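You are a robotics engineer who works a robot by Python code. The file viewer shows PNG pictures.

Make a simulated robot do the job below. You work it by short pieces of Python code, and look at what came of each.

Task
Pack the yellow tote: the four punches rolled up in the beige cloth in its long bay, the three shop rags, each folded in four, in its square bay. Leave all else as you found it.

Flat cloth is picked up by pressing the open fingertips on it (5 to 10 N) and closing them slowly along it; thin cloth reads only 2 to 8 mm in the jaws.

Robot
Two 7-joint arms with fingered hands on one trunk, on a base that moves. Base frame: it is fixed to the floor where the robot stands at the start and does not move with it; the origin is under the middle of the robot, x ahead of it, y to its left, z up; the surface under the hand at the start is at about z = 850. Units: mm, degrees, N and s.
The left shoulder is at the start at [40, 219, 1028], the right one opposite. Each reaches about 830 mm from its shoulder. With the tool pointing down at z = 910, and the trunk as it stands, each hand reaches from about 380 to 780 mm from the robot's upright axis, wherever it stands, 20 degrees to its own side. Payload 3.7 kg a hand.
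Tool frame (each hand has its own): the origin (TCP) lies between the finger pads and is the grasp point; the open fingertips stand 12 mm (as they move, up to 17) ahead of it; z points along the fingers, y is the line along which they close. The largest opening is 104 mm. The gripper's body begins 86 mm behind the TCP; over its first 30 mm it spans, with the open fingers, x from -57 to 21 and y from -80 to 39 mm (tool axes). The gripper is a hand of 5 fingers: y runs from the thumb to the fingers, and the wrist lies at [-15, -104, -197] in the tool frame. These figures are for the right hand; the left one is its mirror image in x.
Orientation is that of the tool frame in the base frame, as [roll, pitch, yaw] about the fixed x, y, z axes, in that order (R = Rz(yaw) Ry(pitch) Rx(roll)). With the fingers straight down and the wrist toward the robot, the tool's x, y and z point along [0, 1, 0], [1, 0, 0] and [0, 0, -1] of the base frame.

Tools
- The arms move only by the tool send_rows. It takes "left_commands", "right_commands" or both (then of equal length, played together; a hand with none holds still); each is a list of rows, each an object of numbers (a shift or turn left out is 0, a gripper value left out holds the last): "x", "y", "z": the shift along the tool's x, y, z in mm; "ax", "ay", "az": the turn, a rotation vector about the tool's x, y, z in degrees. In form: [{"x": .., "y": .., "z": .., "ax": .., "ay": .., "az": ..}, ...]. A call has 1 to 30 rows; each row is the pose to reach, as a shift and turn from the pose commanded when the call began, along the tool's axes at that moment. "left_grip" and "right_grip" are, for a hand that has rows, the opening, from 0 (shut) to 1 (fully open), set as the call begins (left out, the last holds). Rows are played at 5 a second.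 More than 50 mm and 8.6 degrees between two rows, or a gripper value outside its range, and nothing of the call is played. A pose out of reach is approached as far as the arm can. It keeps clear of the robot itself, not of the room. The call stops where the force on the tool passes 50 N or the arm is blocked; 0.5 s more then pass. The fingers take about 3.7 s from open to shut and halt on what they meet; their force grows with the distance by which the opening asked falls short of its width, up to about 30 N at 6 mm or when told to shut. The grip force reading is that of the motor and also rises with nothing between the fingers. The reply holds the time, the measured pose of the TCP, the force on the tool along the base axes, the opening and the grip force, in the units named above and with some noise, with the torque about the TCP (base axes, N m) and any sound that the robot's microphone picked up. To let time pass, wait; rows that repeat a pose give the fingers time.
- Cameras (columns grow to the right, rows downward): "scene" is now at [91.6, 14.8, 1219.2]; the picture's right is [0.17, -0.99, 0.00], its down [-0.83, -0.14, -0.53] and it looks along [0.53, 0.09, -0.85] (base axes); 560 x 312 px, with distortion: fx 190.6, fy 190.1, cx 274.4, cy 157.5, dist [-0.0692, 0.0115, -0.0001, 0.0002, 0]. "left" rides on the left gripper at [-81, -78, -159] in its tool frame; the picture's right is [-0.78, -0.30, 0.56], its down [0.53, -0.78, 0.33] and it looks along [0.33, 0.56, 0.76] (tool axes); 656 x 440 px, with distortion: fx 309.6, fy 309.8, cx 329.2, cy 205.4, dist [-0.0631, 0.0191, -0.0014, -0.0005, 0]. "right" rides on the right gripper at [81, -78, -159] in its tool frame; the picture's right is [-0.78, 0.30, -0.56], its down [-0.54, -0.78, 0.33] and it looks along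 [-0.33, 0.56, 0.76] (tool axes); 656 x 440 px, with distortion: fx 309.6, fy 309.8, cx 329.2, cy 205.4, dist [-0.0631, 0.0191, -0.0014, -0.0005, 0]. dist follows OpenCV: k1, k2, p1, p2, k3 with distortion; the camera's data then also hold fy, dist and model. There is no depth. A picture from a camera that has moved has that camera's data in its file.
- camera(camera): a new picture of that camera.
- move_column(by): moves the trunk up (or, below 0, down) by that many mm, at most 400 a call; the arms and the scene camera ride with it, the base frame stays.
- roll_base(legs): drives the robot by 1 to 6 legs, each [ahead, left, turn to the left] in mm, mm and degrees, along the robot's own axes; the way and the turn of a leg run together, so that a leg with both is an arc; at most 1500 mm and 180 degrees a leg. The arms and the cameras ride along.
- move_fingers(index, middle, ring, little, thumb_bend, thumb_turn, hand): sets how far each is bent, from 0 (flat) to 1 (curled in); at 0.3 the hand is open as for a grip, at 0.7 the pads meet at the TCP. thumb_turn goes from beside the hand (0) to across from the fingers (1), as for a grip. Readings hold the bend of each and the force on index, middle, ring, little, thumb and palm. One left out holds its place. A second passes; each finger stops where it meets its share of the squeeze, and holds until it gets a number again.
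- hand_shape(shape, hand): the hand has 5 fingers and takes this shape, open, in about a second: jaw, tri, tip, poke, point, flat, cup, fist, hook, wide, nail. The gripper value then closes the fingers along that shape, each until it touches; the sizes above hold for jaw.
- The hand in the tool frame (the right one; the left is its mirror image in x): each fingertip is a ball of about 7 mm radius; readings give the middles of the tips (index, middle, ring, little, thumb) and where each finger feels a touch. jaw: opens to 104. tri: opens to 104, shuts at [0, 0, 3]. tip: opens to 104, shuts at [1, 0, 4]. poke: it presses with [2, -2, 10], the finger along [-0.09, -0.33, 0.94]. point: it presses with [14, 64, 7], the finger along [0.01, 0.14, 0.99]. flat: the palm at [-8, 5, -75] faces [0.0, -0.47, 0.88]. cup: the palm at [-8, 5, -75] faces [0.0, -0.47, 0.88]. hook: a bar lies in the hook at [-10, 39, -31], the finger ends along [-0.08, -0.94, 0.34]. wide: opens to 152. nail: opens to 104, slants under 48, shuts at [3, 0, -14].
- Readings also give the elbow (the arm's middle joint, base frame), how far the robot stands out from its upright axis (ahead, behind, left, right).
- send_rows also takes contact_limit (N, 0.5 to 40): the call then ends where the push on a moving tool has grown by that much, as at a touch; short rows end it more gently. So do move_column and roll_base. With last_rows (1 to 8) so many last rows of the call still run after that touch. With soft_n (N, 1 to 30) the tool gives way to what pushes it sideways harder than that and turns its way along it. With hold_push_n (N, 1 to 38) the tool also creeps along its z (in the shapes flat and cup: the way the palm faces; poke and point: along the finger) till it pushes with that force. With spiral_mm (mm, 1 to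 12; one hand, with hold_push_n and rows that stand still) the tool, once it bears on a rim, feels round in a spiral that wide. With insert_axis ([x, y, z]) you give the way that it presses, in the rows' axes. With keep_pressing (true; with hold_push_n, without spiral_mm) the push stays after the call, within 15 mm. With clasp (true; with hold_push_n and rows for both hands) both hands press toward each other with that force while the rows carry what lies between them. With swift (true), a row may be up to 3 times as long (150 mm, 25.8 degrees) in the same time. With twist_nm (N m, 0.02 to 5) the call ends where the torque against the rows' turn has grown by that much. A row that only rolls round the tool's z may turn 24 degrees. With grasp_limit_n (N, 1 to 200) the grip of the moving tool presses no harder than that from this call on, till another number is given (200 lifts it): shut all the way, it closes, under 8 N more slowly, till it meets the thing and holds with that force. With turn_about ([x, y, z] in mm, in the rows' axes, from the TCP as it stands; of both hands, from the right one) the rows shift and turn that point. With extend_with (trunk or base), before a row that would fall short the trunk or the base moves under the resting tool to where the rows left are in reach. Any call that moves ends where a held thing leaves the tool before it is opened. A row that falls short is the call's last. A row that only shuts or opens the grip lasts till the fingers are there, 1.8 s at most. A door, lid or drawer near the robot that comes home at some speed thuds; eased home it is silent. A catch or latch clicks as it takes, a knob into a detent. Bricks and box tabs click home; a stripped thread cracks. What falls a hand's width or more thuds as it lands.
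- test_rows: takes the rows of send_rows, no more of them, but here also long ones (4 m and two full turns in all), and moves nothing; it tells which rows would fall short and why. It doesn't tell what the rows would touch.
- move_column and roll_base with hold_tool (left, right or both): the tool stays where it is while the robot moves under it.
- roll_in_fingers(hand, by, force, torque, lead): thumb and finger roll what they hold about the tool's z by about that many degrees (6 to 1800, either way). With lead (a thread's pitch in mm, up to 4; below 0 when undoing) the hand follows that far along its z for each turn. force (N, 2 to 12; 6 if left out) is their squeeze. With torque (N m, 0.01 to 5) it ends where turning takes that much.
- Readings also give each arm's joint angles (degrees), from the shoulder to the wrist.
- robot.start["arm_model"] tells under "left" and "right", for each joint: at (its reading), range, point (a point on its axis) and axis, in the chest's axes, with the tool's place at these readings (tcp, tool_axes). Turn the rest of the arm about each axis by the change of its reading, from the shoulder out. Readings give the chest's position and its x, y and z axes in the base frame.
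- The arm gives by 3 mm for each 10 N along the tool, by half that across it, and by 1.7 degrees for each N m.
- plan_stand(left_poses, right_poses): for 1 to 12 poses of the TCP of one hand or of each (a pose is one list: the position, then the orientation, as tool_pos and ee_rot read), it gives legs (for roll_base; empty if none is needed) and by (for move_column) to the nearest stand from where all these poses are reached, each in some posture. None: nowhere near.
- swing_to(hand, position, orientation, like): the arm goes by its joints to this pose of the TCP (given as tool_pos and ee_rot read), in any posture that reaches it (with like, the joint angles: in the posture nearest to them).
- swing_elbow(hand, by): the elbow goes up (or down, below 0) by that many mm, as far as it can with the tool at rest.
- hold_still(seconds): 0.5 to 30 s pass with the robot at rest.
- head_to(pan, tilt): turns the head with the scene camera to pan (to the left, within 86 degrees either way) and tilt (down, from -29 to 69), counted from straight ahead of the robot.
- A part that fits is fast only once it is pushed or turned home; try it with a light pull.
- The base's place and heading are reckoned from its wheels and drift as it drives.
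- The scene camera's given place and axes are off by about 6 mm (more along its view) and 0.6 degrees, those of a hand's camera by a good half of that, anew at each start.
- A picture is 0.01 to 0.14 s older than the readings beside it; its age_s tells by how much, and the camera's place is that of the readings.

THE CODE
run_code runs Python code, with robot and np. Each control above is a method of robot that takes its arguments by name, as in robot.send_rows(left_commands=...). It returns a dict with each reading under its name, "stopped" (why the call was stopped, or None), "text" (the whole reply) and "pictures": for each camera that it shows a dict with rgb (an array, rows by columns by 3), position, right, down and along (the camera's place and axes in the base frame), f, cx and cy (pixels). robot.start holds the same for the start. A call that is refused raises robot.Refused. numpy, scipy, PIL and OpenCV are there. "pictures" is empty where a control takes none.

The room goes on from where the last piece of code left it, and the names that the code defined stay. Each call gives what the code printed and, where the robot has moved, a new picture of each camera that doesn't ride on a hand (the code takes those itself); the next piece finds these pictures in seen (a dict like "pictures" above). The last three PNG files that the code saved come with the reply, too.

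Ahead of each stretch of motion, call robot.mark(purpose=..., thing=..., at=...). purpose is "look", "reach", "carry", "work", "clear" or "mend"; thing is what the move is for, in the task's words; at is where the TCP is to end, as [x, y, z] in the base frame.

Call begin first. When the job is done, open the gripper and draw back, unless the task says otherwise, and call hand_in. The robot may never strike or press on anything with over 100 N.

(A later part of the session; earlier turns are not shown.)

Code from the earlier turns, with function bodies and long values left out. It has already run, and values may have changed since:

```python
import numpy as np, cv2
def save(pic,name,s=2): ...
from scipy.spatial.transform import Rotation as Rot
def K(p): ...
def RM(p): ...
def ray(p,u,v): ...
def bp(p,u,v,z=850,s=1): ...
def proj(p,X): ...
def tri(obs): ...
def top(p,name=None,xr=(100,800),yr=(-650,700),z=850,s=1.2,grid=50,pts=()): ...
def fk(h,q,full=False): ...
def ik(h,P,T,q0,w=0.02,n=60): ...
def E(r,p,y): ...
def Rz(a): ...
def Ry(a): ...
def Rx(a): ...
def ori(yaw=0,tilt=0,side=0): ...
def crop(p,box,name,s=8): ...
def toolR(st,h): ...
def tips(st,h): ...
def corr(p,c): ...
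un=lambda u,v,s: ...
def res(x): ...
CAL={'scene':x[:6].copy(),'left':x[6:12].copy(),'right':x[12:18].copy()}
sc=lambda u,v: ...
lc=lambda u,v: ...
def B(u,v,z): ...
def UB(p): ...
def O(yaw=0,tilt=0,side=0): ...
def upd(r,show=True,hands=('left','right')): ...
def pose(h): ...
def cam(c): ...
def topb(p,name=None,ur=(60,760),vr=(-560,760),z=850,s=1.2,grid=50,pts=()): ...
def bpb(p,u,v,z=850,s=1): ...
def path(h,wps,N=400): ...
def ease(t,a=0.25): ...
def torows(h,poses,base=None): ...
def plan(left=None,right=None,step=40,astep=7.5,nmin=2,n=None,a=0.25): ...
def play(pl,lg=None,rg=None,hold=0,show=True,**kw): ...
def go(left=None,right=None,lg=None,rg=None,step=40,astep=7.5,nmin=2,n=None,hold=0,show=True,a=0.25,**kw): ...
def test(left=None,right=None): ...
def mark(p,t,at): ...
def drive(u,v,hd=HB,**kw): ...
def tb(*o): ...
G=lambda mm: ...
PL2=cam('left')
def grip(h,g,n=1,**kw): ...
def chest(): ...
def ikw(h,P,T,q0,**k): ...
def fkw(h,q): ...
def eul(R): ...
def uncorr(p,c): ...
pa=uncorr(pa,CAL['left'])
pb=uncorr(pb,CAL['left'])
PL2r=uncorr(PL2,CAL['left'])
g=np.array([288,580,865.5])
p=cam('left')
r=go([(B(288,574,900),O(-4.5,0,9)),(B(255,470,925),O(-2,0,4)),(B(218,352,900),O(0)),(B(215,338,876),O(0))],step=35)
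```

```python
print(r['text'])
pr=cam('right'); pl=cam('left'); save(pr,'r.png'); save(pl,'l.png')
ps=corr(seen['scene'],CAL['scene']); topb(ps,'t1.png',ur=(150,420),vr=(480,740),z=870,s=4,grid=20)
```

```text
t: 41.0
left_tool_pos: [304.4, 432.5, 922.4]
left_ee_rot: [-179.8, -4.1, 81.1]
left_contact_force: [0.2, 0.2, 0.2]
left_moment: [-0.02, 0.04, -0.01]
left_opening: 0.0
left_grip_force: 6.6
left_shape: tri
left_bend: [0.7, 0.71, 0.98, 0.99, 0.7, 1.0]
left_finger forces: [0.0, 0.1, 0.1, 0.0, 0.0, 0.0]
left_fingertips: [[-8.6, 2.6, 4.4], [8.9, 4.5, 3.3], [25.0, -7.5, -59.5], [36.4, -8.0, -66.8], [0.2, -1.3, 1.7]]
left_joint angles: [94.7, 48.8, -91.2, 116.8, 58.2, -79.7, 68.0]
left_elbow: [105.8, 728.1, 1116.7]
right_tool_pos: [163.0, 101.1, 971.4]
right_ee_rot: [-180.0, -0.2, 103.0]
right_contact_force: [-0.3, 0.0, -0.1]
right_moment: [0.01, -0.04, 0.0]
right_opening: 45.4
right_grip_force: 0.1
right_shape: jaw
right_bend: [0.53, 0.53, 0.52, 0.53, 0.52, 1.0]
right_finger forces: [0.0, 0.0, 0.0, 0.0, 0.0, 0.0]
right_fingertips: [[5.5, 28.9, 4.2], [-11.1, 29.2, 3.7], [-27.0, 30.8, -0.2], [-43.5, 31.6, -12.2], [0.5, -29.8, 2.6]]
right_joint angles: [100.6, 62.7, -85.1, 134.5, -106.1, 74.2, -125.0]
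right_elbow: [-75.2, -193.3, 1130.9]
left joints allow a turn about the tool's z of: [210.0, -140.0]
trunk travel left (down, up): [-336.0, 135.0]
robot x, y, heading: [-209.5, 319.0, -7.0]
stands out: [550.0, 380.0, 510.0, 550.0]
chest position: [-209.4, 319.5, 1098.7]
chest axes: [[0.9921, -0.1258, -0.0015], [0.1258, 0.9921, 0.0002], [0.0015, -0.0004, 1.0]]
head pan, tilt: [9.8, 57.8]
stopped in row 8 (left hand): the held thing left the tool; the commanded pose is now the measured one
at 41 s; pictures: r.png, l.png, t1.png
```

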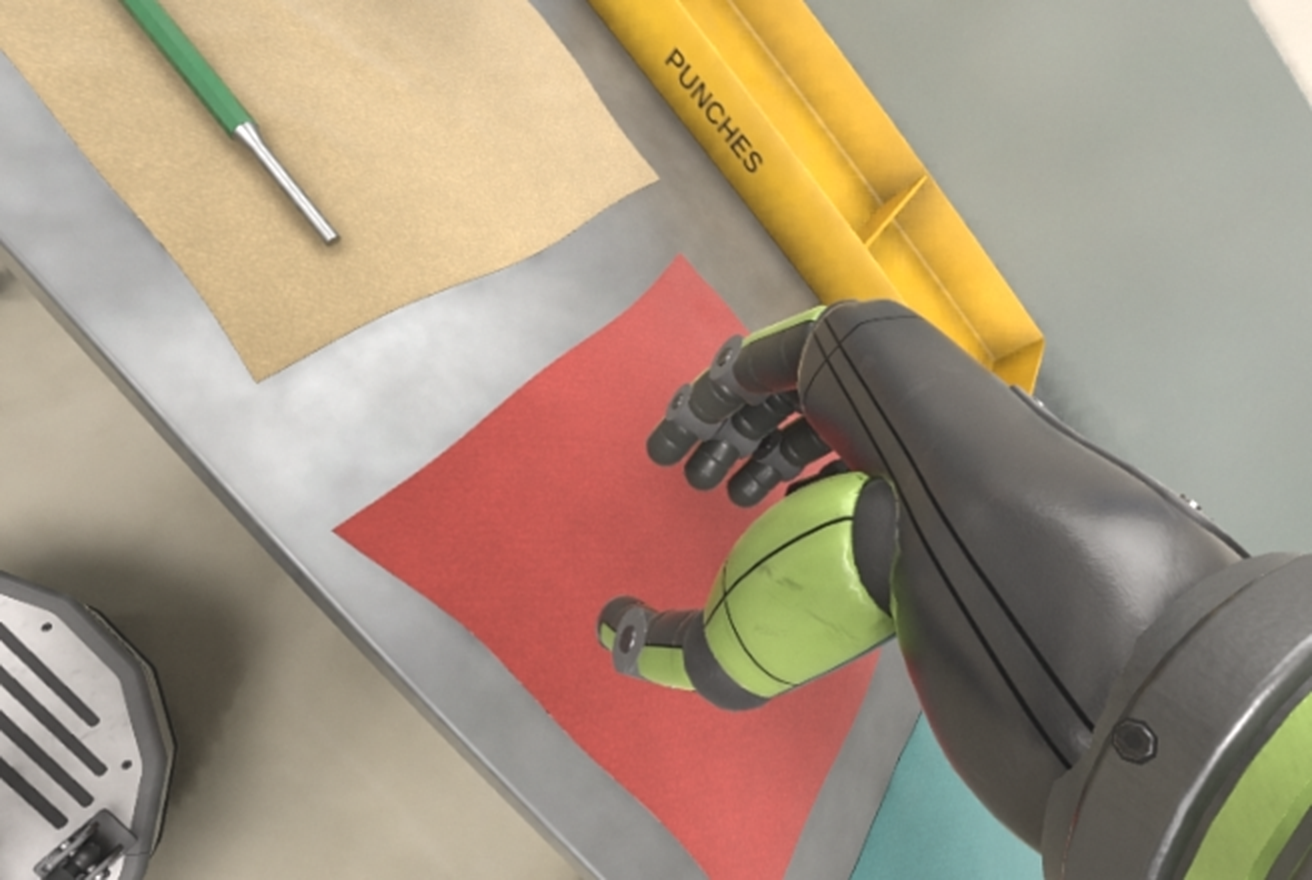

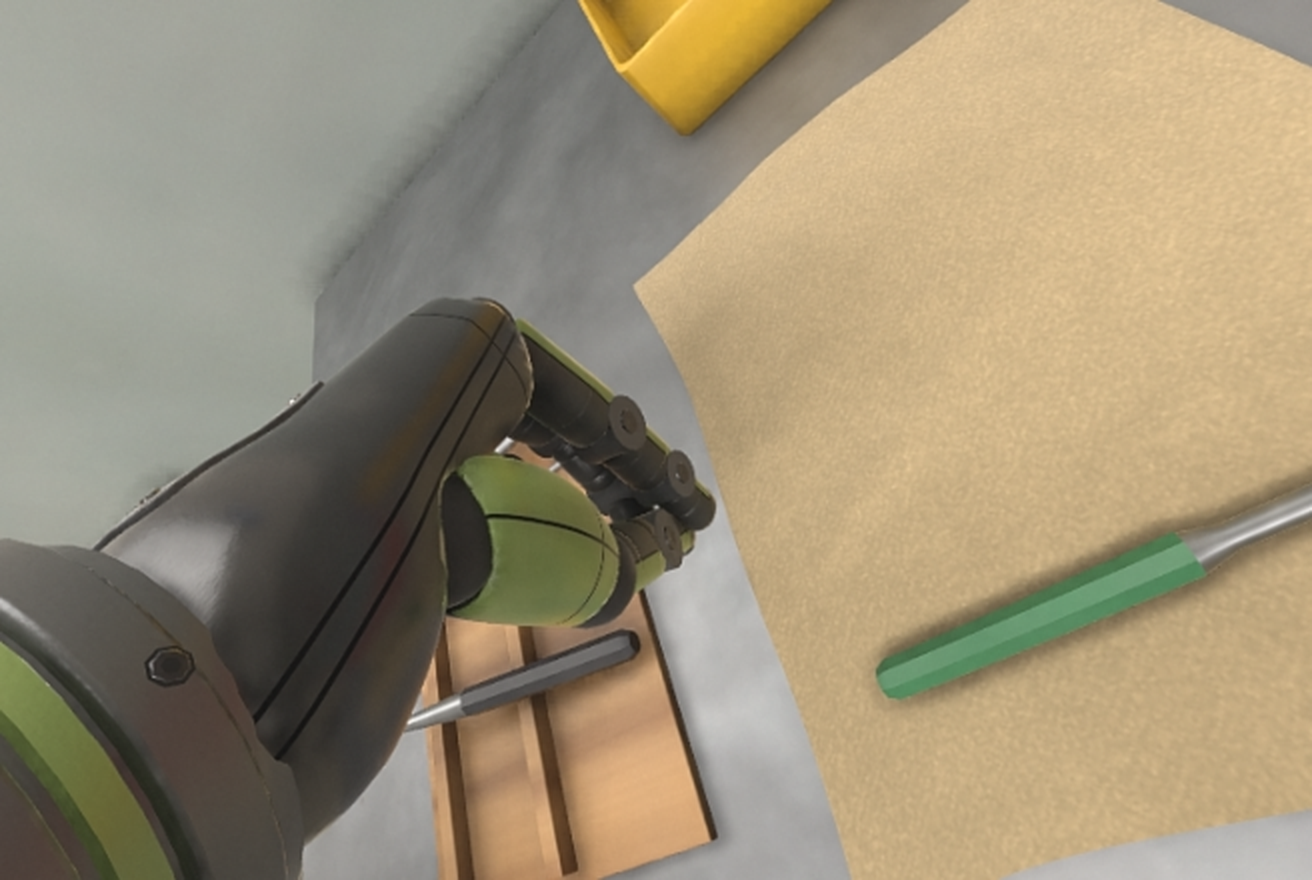

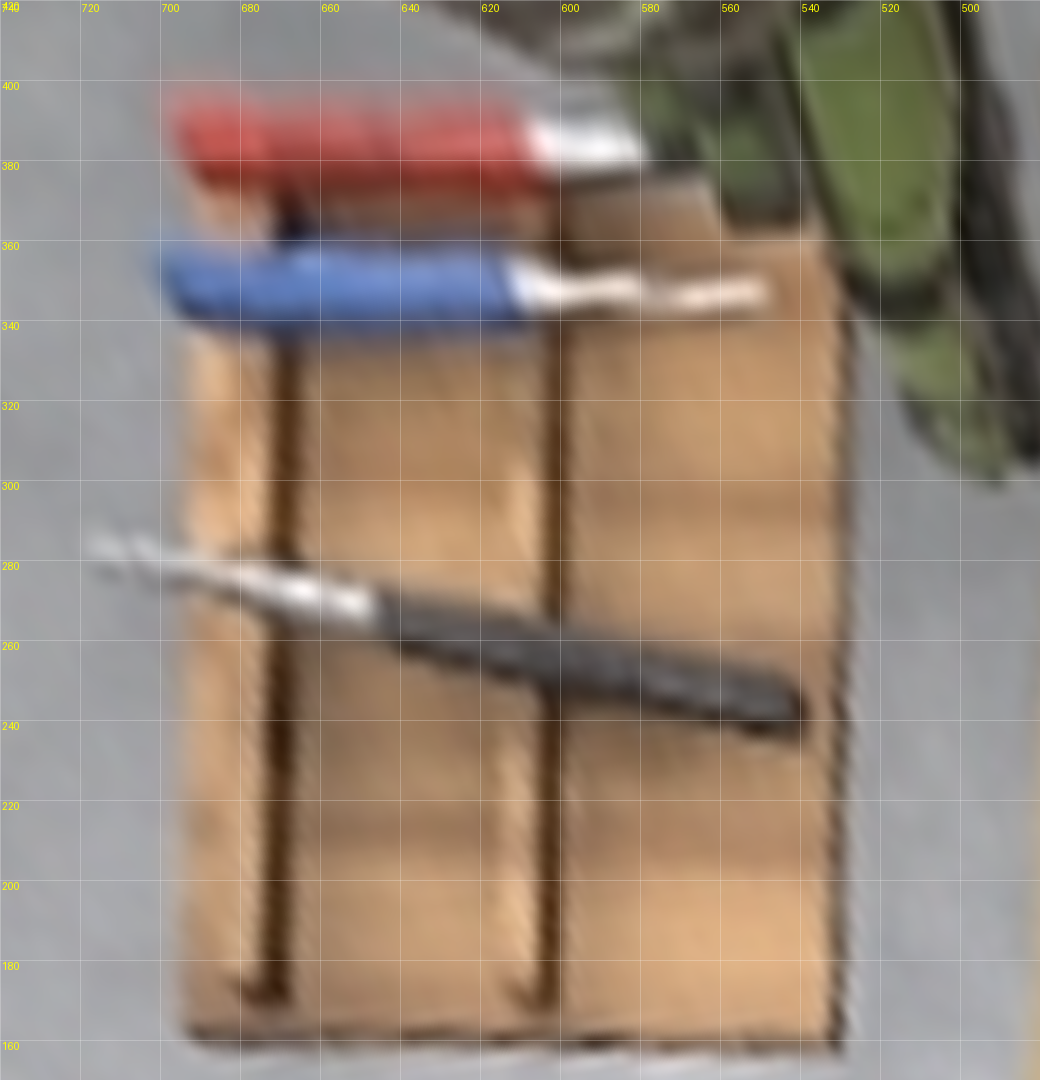

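```python
print([bpb(pl,637,645,z,2) for z in (858,862)],[bpb(pl,463,705,z,2) for z in (870,874,878)],bpb(pl,715,838,853,2),bpb(pl,572,872,855,2))
print('green',bpb(pl,880,680,857,2),bpb(pl,1192,553,857,2),bpb(pr,243,129,857,2),bpb(pr,334,240,857,2),'beige FL',bpb(pl,634,286,850,2))
mark('mend','dark punch',B(258,622,872))
r=go([(B(256,560,925),O(-6,0,8)),(B(258,616,912),O(-8,0,9))],lg=G(30),step=30,nmin=7)
pb=cam('left'); save(pb,'l.png')
```

```text
[array([247.3, 537.2, 858. ]), array([245.9, 534.3, 862. ])] [array([263.1, 641.4, 870. ]), array([261.3, 636.2, 874. ]), array([259.5, 631. , 878. ])] [171.  534.3 853. ] [179.1 608.2 855. ]
green [193.7 448.3 857. ] [185.9 352.9 857. ] [192.4 358.6 857. ] [191.  293.6 857. ] beige FL [422.9 470.8 850. ]
t 42.8 stopped: None
  left uvz [258.3 616.6 912.2] rot [-180.0, -8.8, 75.3] F [0.0, -0.5, 0.2] open 31.4 gf 0.0 ff [0.0, 0.1, 0.1, 0.0, 0.1, 0.0]
at 43 s; pictures: scene, l.png
```

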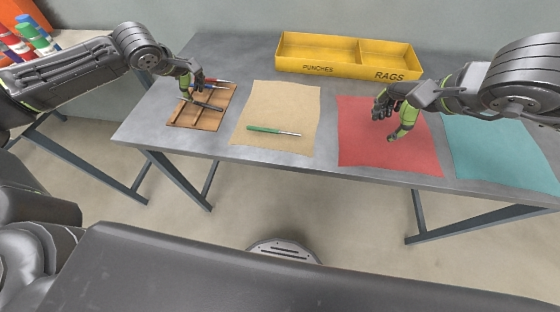

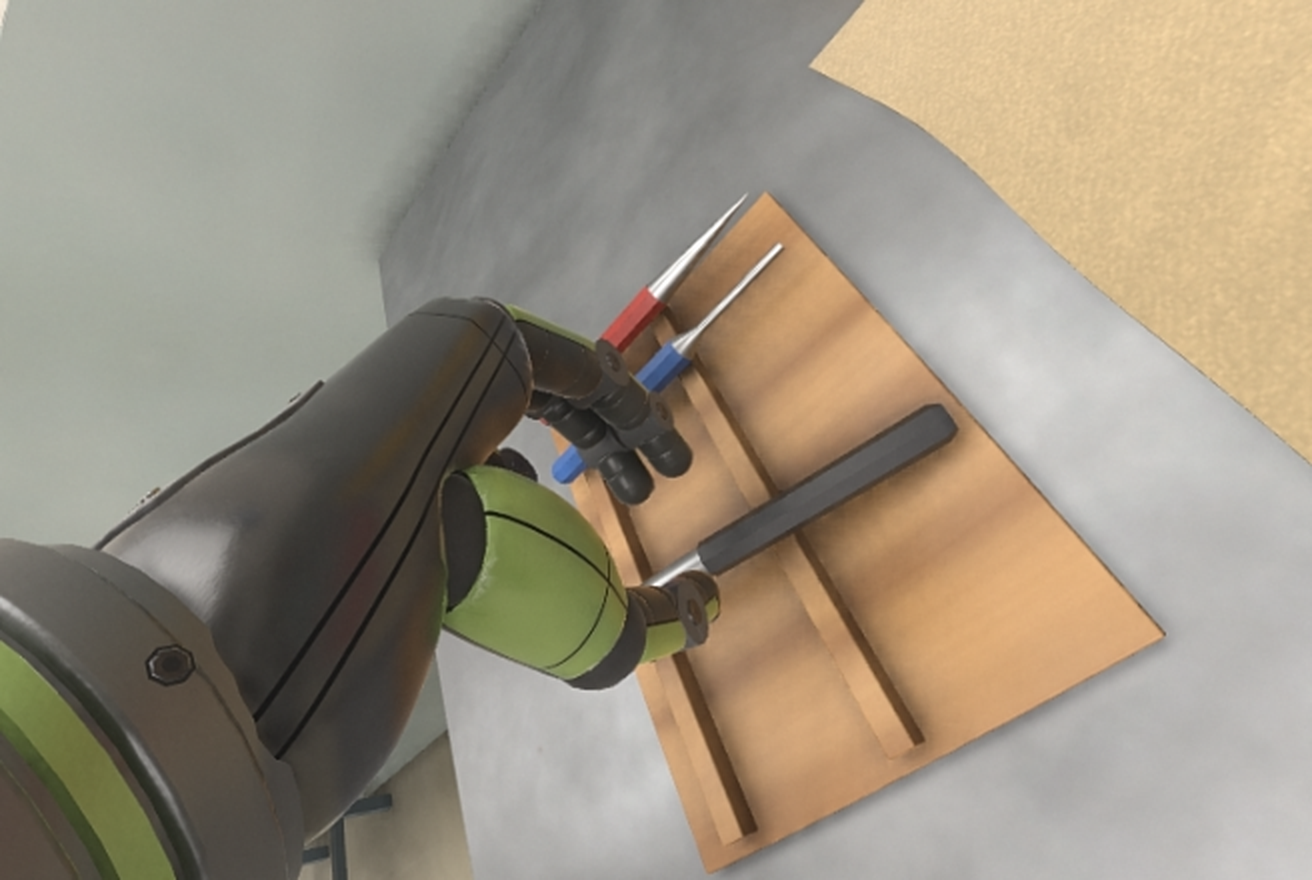

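```python
print('neck',tb((pl,463,705,2),(pb,703,561,2)),'butt',tb((pl,637,645,2),(pb,950,419,2)),'board',tb((pl,715,838,2),(pb,1165,633,2)),'rail end',tb((pl,562,873,2),(pb,915,745,2)))
for z in (862,866): print('rail',z,bpb(pb,757,512,z,2),bpb(pb,773,497,z,2),bpb(pb,797,600,z,2),bpb(pb,816,588,z,2))
for z in (868,870): print(z,'blue',bpb(pb,679,348,z,2),bpb(pb,558,474,z,2),bpb(pb,780,246,z,2),'red',bpb(pb,656,294,z,2),bpb(pb,747,194,z,2))
crop(pb,(300,180,490,320),'a.png',7)
```

```text
neck (array([259.2, 631.4, 877.4]), [0.6, 0.6]) butt (array([247.7, 538.1, 856.9]), [0.0, 0.0]) board (array([170.4, 536.2, 850.3]), [0.5, 0.5]) rail end (array([178.8, 605.7, 862.7]), [1.1, 1.1])
rail 862 [266.7 610.  862. ] [266.8 601.4 862. ] [231.9 614.4 862. ] [231.  606.1 862. ]
rail 866 [264.6 608.2 866. ] [264.7 599.8 866. ] [230.5 612.6 866. ] [229.7 604.4 866. ]
868 blue [346.7 598.  868. ] [351.  687.8 868. ] [342.8 538.1 868. ] red [381.  592.8 868. ] [377.8 532.8 868. ]
870 blue [344.8 597.2 870. ] [349. 686. 870.] [340.9 538.  870. ] red [378.8 592.1 870. ] [375.5 532.8 870. ]
at 43 s; pictures: a.png
```

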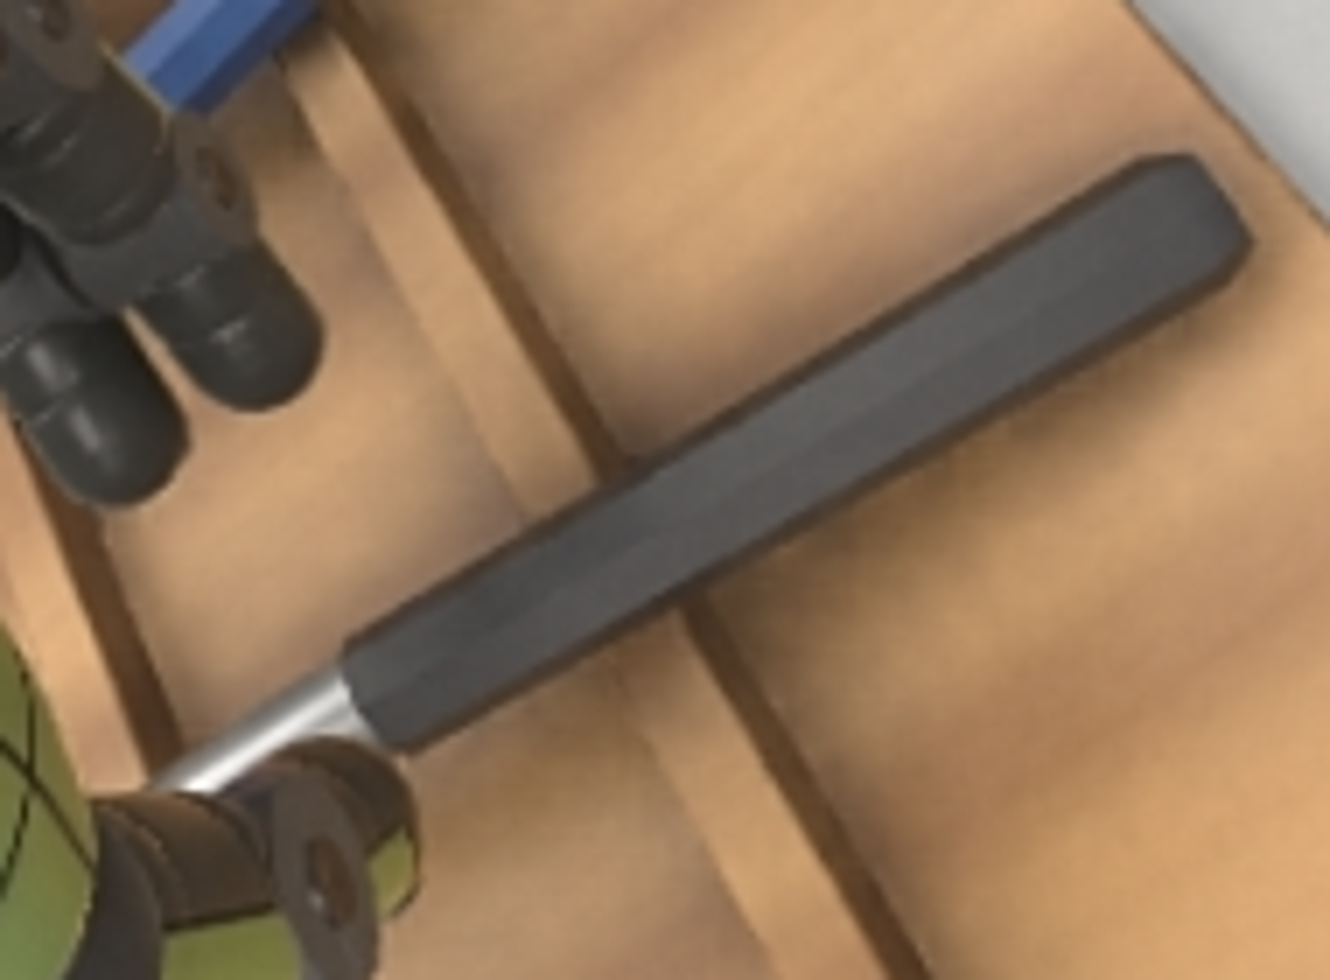

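```python
g=np.array([259,624,874.5])
mark('reach','dark punch',B(*g))
r=go([(B(g[0],g[1]-2,888),O(-7,0,11)),(B(*g),O(-7,0,11))],step=9,contact_limit=3)
r=grip('left',0,grasp_limit_n=20); print(r['left_fingertips'],r.get('left_touch'))
mark('carry','dark punch',B(222,385,860))
r=go([(B(259,620,892),O(-7,0,10))],step=8); print(r['left_fingertips'],r.get('left_touch'))
p=cam('left'); save(p,'l.png')
```

```text
t 44.9 stopped: None
  left uvz [258.7 624.3 874. ] rot [180.0, -11.3, 76.3] F [-0.2, -0.3, 0.5] open 31.4 gf 0.1 ff [0.2, 0.1, 0.0, 0.0, 0.0, 0.0]
t 46.8 stopped: None
  left uvz [258.6 624.4 873.7] rot [180.0, -11.3, 76.3] F [0.0, -0.4, 0.4] open 9.8 gf 19.8 ff [8.8, 8.9, 0.0, 0.0, 17.6, 0.1]
[[-8.8, 10.8, 3.8], [8.6, 12.0, 3.3], [25.5, -7.1, -61.1], [34.9, -8.4, -66.6], [0.3, -11.4, 1.7]] [[-9.0, 7.6, 2.6], [7.7, 6.1, 3.0], None, None, [0.9, -5.8, 2.5]]
t 48.1 stopped: None
  left uvz [259.2 620.1 892.6] rot [-179.9, -9.8, 76.3] F [0.1, -0.3, -1.4] open 9.5 gf 20.2 ff [8.7, 9.1, 0.0, 0.0, 17.6, 0.0]
[[-8.8, 10.8, 3.8], [8.6, 12.0, 3.3], [25.5, -3.7, -65.7], [36.4, -5.9, -71.5], [0.3, -11.4, 1.7]] [[-9.1, 7.0, 3.0], [8.3, 7.2, 2.8], None, None, [0.7, -6.2, 1.7]]
at 48 s; pictures: scene, l.png
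```

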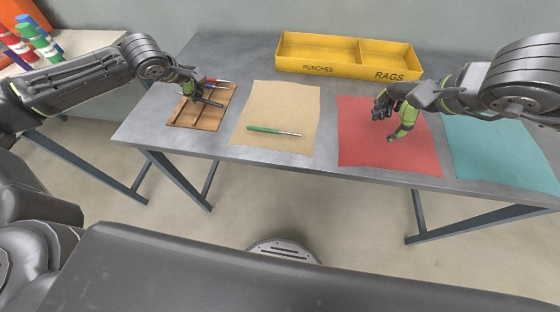

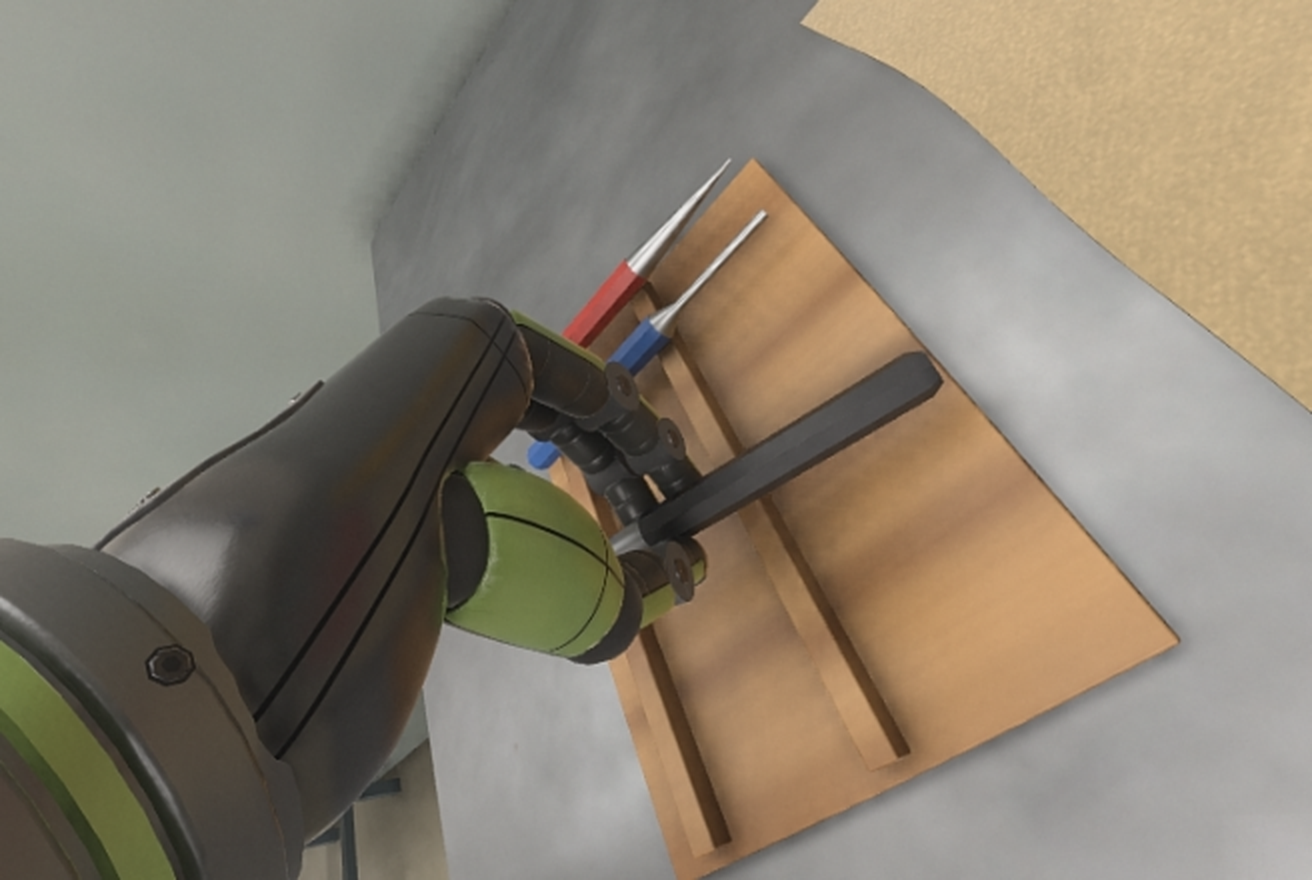

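```python
def lay(u,v,yaw=0):
    r=go([(B(u,v,853),O(yaw))],n=7,contact_limit=2.5,a=0.1); print(r['left_fingertips'],r.get('left_touch')); return r
r=go([(B(255,590,905),O(-6,0,7)),(B(235,470,905),O(-2,0,2)),(B(222,388,888),O(0)),(B(220,375,872),O(0))],step=25)
if not r['stopped']:
    r=lay(220,375)
p=cam('left'); save(p,'l.png')
```

```text
t 51.4 stopped: None
  left uvz [219.5 373.6 871.4] rot [-179.8, -0.1, 83.3] F [0.0, -0.1, -1.1] open 9.5 gf 20.7 ff [8.3, 9.0, 0.0, 0.0, 17.1, 0.0]
t 53.3 stopped: stopped in row 7 (left hand): the force on the tool changed by as much as was asked; the commanded pose now lies on the row's line, as far along as the tool got
  left uvz [220.1 375.  859.2] rot [179.7, -0.1, 83.3] F [-0.3, 0.0, 0.8] open 8.7 gf 19.8 ff [9.1, 10.1, 0.0, 0.1, 19.8, 0.0]
[[-8.8, 10.8, 3.8], [8.6, 12.0, 3.3], [25.5, -3.7, -65.7], [36.4, -5.9, -71.5], [-0.1, -11.6, 2.9]] [[-9.1, 6.4, 3.2], [8.0, 7.1, 2.7], None, None, [0.4, -7.5, 2.6]]
at 53 s; pictures: scene, l.png
```

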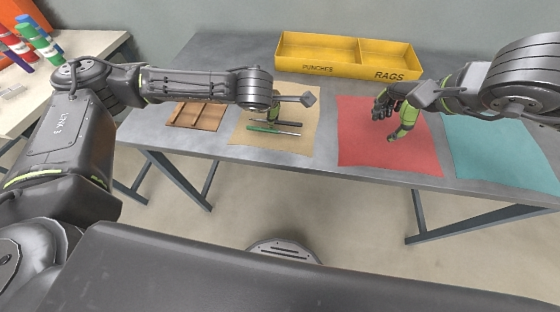

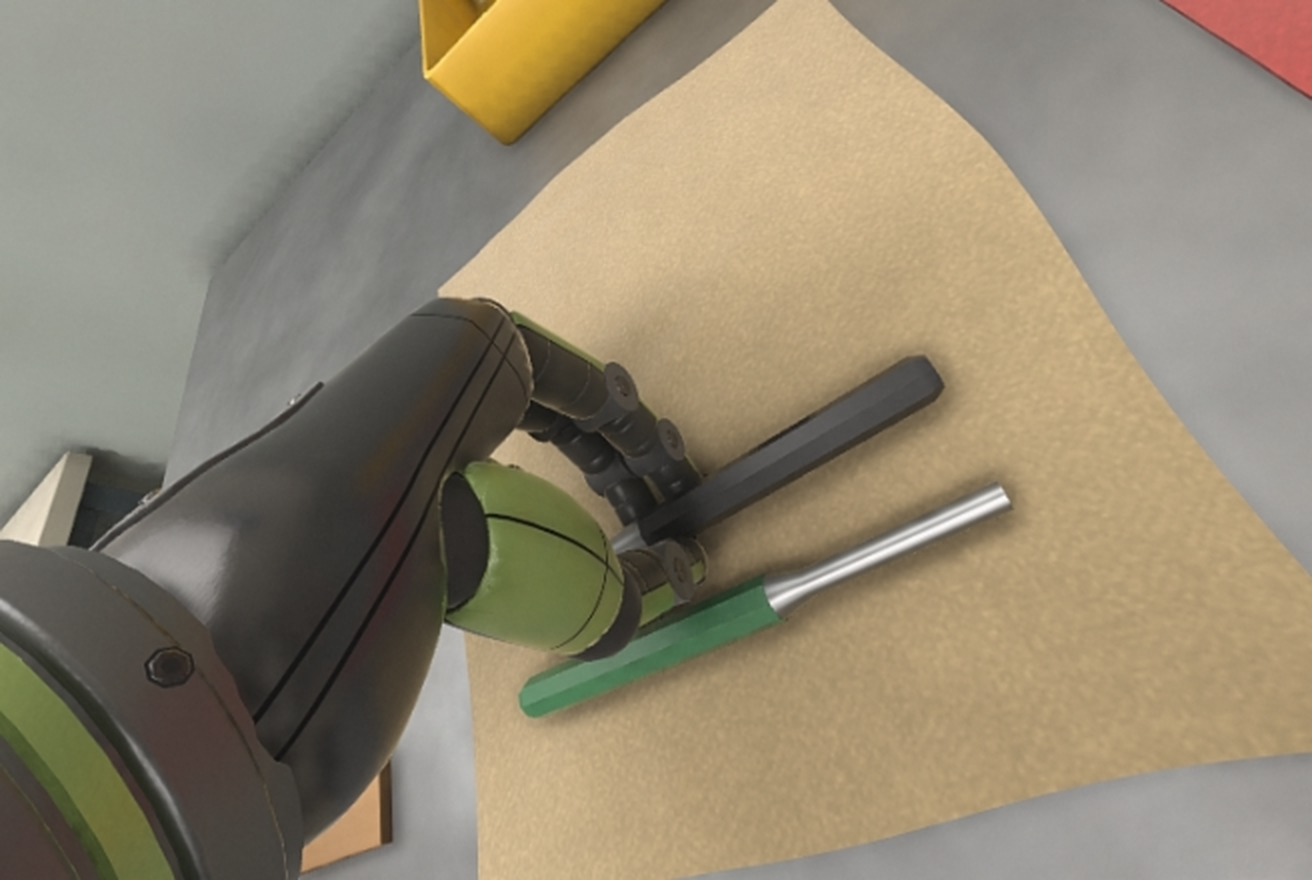

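```python
mark('clear','dark punch',B(222,380,885))
r=grip('left',G(21),show=False) if False else grip('left',G(21))
mark('reach','blue punch',B(345,634,869))
r=go([(B(221,378,885),O(0)),(B(280,500,920),O(-1)),(B(338,622,915),O(-3)),(B(344,634,897),O(-3))],lg=G(25),step=38)
pb=cam('left'); save(pb,'l.png')
```

```text
t 54.6 stopped: None
  left uvz [220.8 374.9 860. ] rot [179.7, -0.1, 83.3] F [1.1, -0.1, 2.5] open 22.7 gf 0.1 ff [0.0, 0.1, 0.0, 0.0, 0.9, 0.0]
t 58.1 stopped: None
  left uvz [343.1 634.7 895.1] rot [-179.8, 0.3, 80.2] F [-0.1, -0.1, 0.3] open 24.1 gf 0.1 ff [0.0, 0.0, 0.1, 0.1, 0.1, 0.0]
at 58 s; pictures: scene, l.png
```

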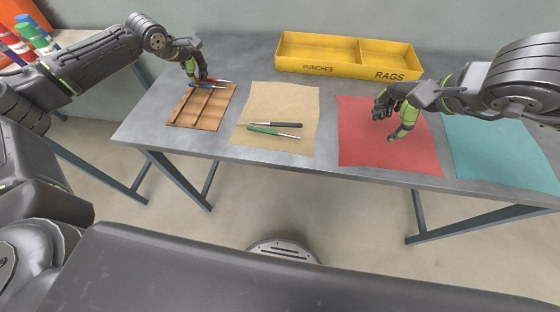

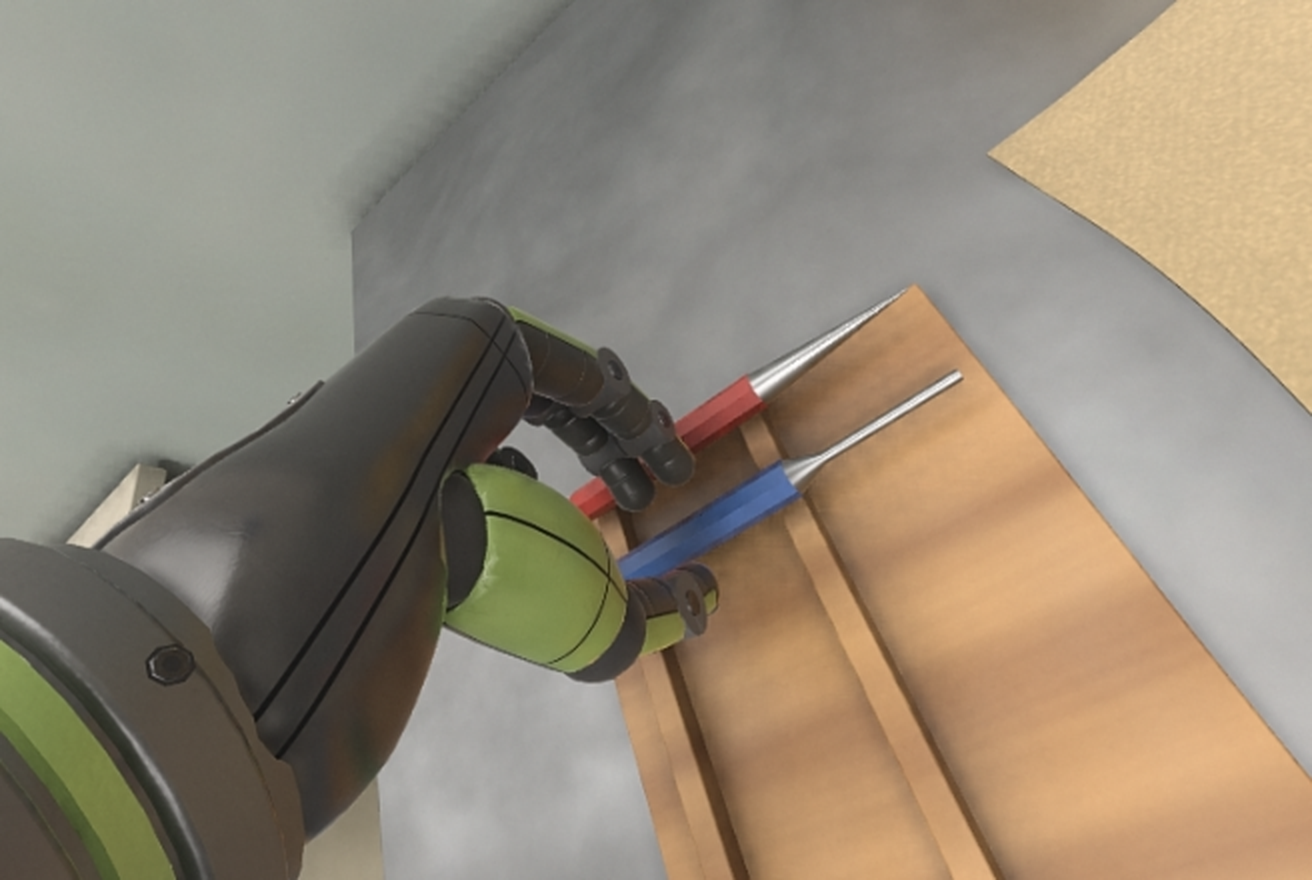

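```python
for z in (868,870,872): print(z,'blue',bpb(pb,792,479,z,2),bpb(pb,625,572,z,2),bpb(pb,961,375,z,2),'red',bpb(pb,757,391,z,2),bpb(pb,577,505,z,2),bpb(pb,908,289,z,2))
print('rail',bpb(pb,783,512,864,2),bpb(pb,803,499,864,2),bpb(pb,742,425,864,2),bpb(pb,612,515,864,2))
```

```text
868 blue [345.2 598.7 868. ] [350.6 669.8 868. ] [342.8 538.4 868. ] red [380.9 594.  868. ] [387.1 680.7 868. ] [378.3 533.5 868. ]
870 blue [344.3 598.3 870. ] [349.7 668.6 870. ] [342.  538.6 870. ] red [379.6 593.6 870. ] [385.8 679.4 870. ] [377.1 533.8 870. ]
872 blue [343.4 597.8 872. ] [348.7 667.4 872. ] [341.1 538.8 872. ] red [378.3 593.2 872. ] [384.4 678.1 872. ] [375.8 534.1 872. ]
rail [338.9 607.6 864. ] [339.  599.6 864. ] [375.4 605.7 864. ] [376.2 669.2 864. ]
at 58 s; pictures: none, as the robot has not moved
```

```python
g=np.array([346,634,868.5])
mark('reach','blue punch',B(*g))
r=go([(B(g[0],g[1],883),O(-4.3)),(B(*g),O(-4.3))],step=9,contact_limit=3)
r=grip('left',0,grasp_limit_n=20); print(r['left_fingertips'],r.get('left_touch'))
def held(r):
    t=r.get('left_touch'); f=r['left_fingertips']
    return bool(t) and all(t[i] is not None for i in (0,1,4)) and np.mean([t[i][2]-f[i][2] for i in (0,1,4)])<0.6 and (t[0][1]+t[1][1])/2-t[4][1]>11
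print(held(r))
if held(r):
    mark('carry','blue punch',B(249,385,860))
    r=go([(B(345,630,895),O(-4.3)),(B(310,520,912),O(-2)),(B(254,398,893),O(0)),(B(250,384,872),O(0))],step=28)
    if not r['stopped']: r=lay(250,384)
p=cam('left'); save(p,'l.png')
```

```text
t 59.8 stopped: stopped in row 5 (left hand): the force on the tool changed by as much as was asked; the commanded pose now lies on the row's line, as far along as the tool got
  left uvz [346.5 634.3 878. ] rot [179.8, -0.2, 79.2] F [-0.5, 0.0, 0.9] open 24.1 gf 0.0 ff [0.0, 0.8, 0.1, 0.0, 0.1, 0.1]
t 61.7 stopped: None
  left uvz [345.9 634.  878.8] rot [179.9, -0.1, 79.2] F [-0.9, -0.2, 3.1] open 6.2 gf 16.0 ff [9.4, 7.2, 0.1, 0.1, 17.0, 0.0]
[[-7.9, 10.8, 3.9], [8.5, 9.4, 3.5], [24.4, -6.9, -60.5], [36.1, -6.7, -66.8], [0.7, -10.0, 2.0]] [[-8.9, 4.6, 4.5], [9.0, 5.3, 5.3], None, None, [-0.1, -5.9, 5.3]]
False
at 62 s; pictures: scene, l.png
```

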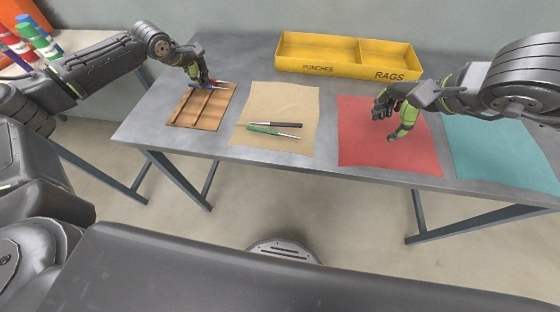

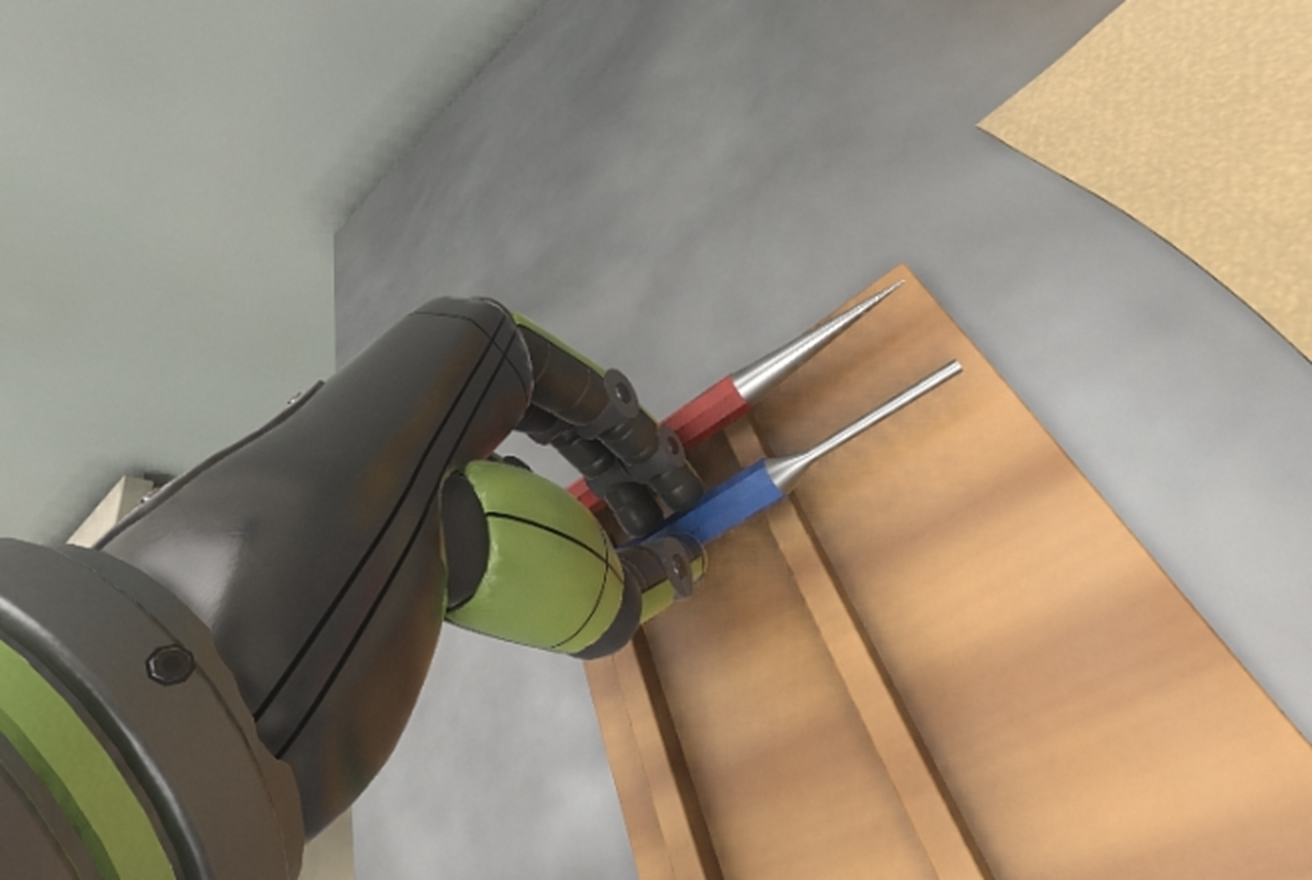

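```python
for z in (870,872): print(z,'blue',bpb(p,774,478,z,2),bpb(p,960,366,z,2),'red',bpb(p,740,389,z,2),bpb(p,575,497,z,2),bpb(p,903,282,z,2),'| before',bpb(pb,757,391,z,2),bpb(pb,577,505,z,2))
print(bpb(p,903,264,853,2),bpb(pb,915,283,853,2))
crop(p,(270,170,420,300),'a.png',8)
```

```text
870 blue [342.7 598.7 870. ] [338.2 538.6 870. ] red [375.9 593.7 870. ] [382.1 667.4 870. ] [370.8 534.7 870. ] | before [379.6 593.6 870. ] [385.8 679.4 870. ]
872 blue [341.8 598.2 872. ] [337.3 538.8 872. ] red [374.5 593.3 872. ] [380.7 666.1 872. ] [369.5 535.  872. ] | before [378.3 593.2 872. ] [384.4 678.1 872. ]
[387.5 528.4 853. ] [388.1 528.4 853. ]
at 62 s; pictures: a.png
```

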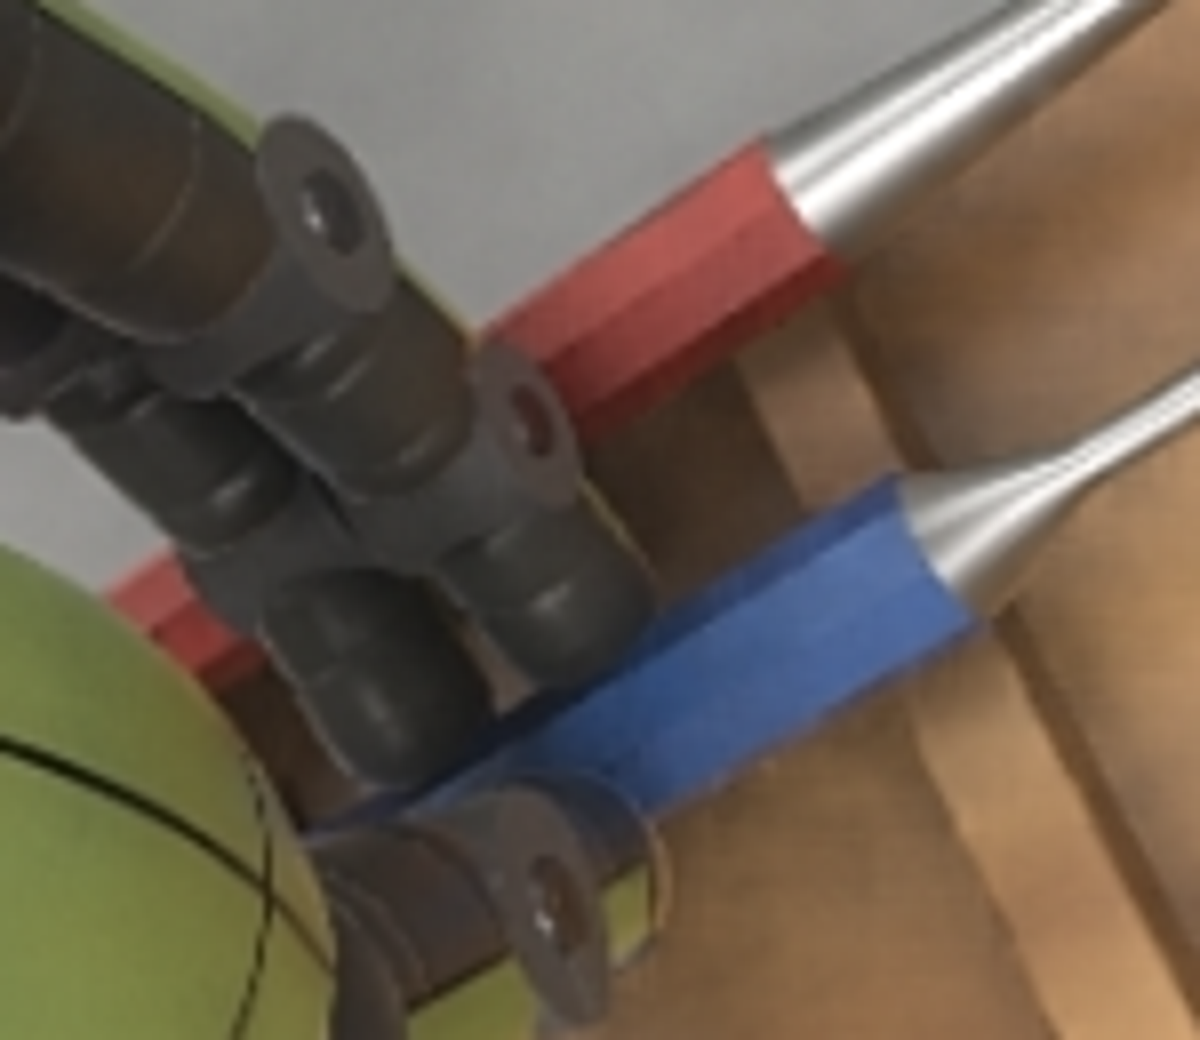

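```python
mark('mend','blue punch',B(331,635,869))
r=go([(B(331,635,878),O(-4.3))],n=4); print(r['left_fingertips'],r.get('left_touch'))
r=grip('left',G(26))
p=cam('left'); save(p,'l.png')
```

```text
t 63.0 stopped: None
  left uvz [332.3 635.2 879.1] rot [179.7, -0.1, 79.2] F [1.2, -0.8, 3.3] open 7.3 gf 12.0 ff [4.8, 5.3, 0.0, 0.1, 8.2, 0.0]
[[-8.9, 9.0, 3.6], [8.5, 9.4, 3.5], [25.7, -5.4, -60.7], [36.1, -6.7, -66.8], [0.0, -10.8, 2.6]] [[-9.0, 3.5, 5.2], [8.8, 4.7, 4.9], None, None, [-0.5, -7.2, 4.5]]
t 64.5 stopped: None
  left uvz [331.5 635.2 877.1] rot [179.9, -0.1, 79.2] F [0.1, -0.2, 0.2] open 27.4 gf 0.1 ff [0.0, 0.0, 0.1, 0.0, 0.1, 0.1]
at 64 s; pictures: scene, l.png
```

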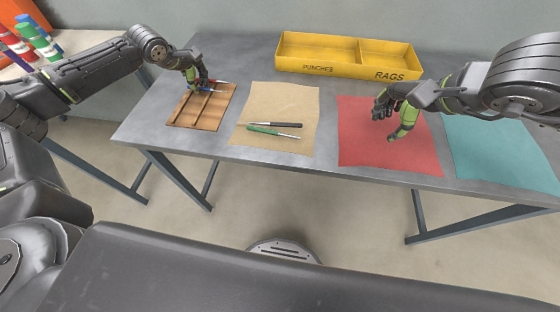

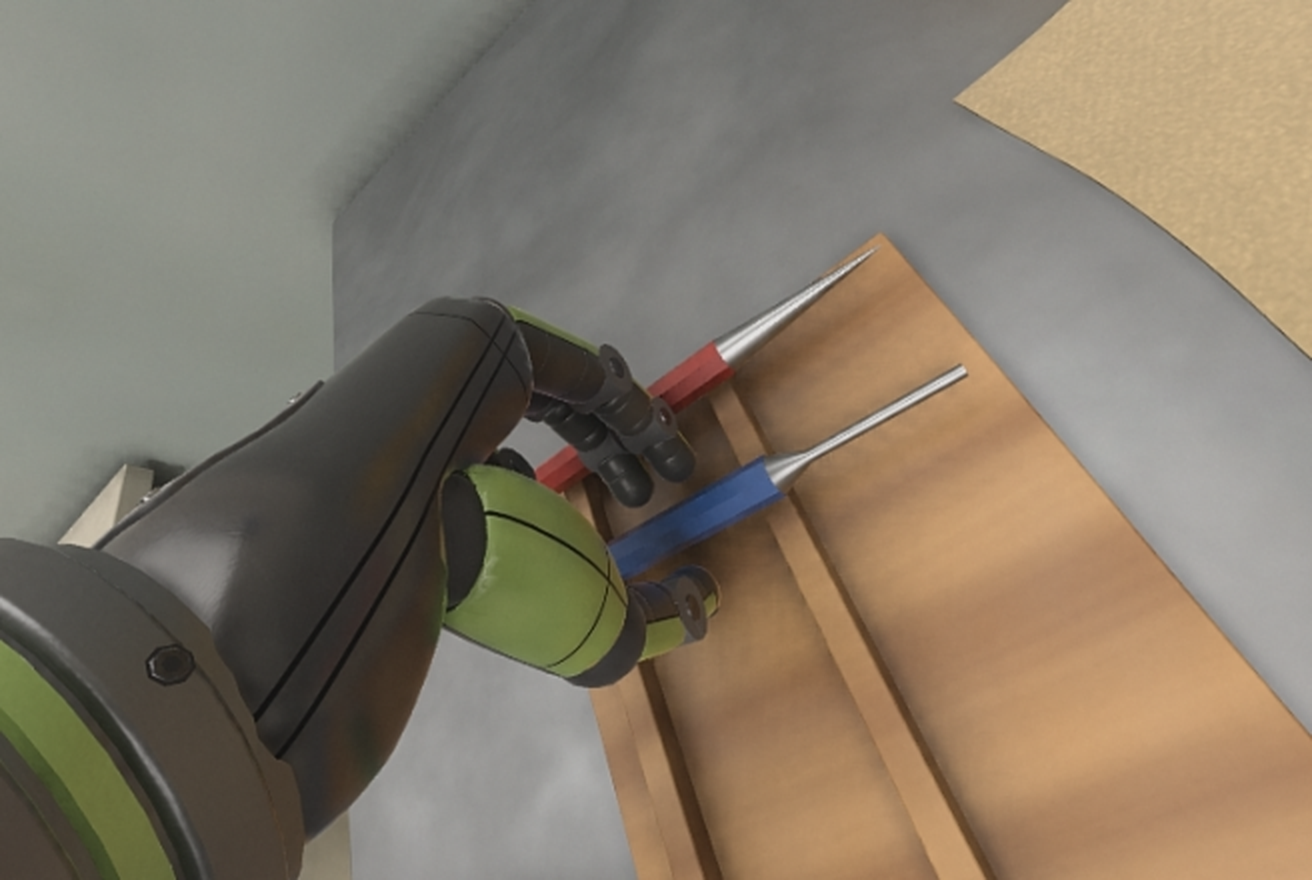

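```python
mark('reach','blue punch',B(331,635,869))
r=go([(B(331,635,869),O(-4.3))],n=3,contact_limit=4)
assert not r['stopped']
r=grip('left',0,grasp_limit_n=20); print(r['left_fingertips'],r.get('left_touch'),held(r))
if held(r):
    mark('carry','blue punch',B(250,384,860))
    r=go([(B(330,630,895),O(-4.3)),(B(300,520,912),O(-2)),(B(254,398,893),O(0)),(B(250,384,872),O(0))],step=28)
    if not r['stopped']: r=lay(250,384)
p=cam('left'); save(p,'l.png')
```

```text
t 65.4 stopped: None
  left uvz [329.9 635.5 868.9] rot [179.9, -0.1, 78.7] F [-0.4, -0.2, 0.8] open 26.9 gf 0.1 ff [0.0, 0.6, 0.0, 0.0, 0.1, 0.0]
t 66.9 stopped: None
  left uvz [330.4 635.6 868.3] rot [180.0, -0.1, 78.7] F [0.3, 0.0, 0.2] open 4.5 gf 19.8 ff [0.3, 0.2, 0.0, 0.0, 0.0, 0.1]
[[-9.7, 3.1, 2.3], [9.6, 2.5, 0.9], [23.5, -6.7, -59.4], [36.0, -6.8, -65.6], [-0.6, -3.5, -0.9]] [[-8.8, 7.7, -17.3], None, None, None, None] False
at 67 s; pictures: scene, l.png
```

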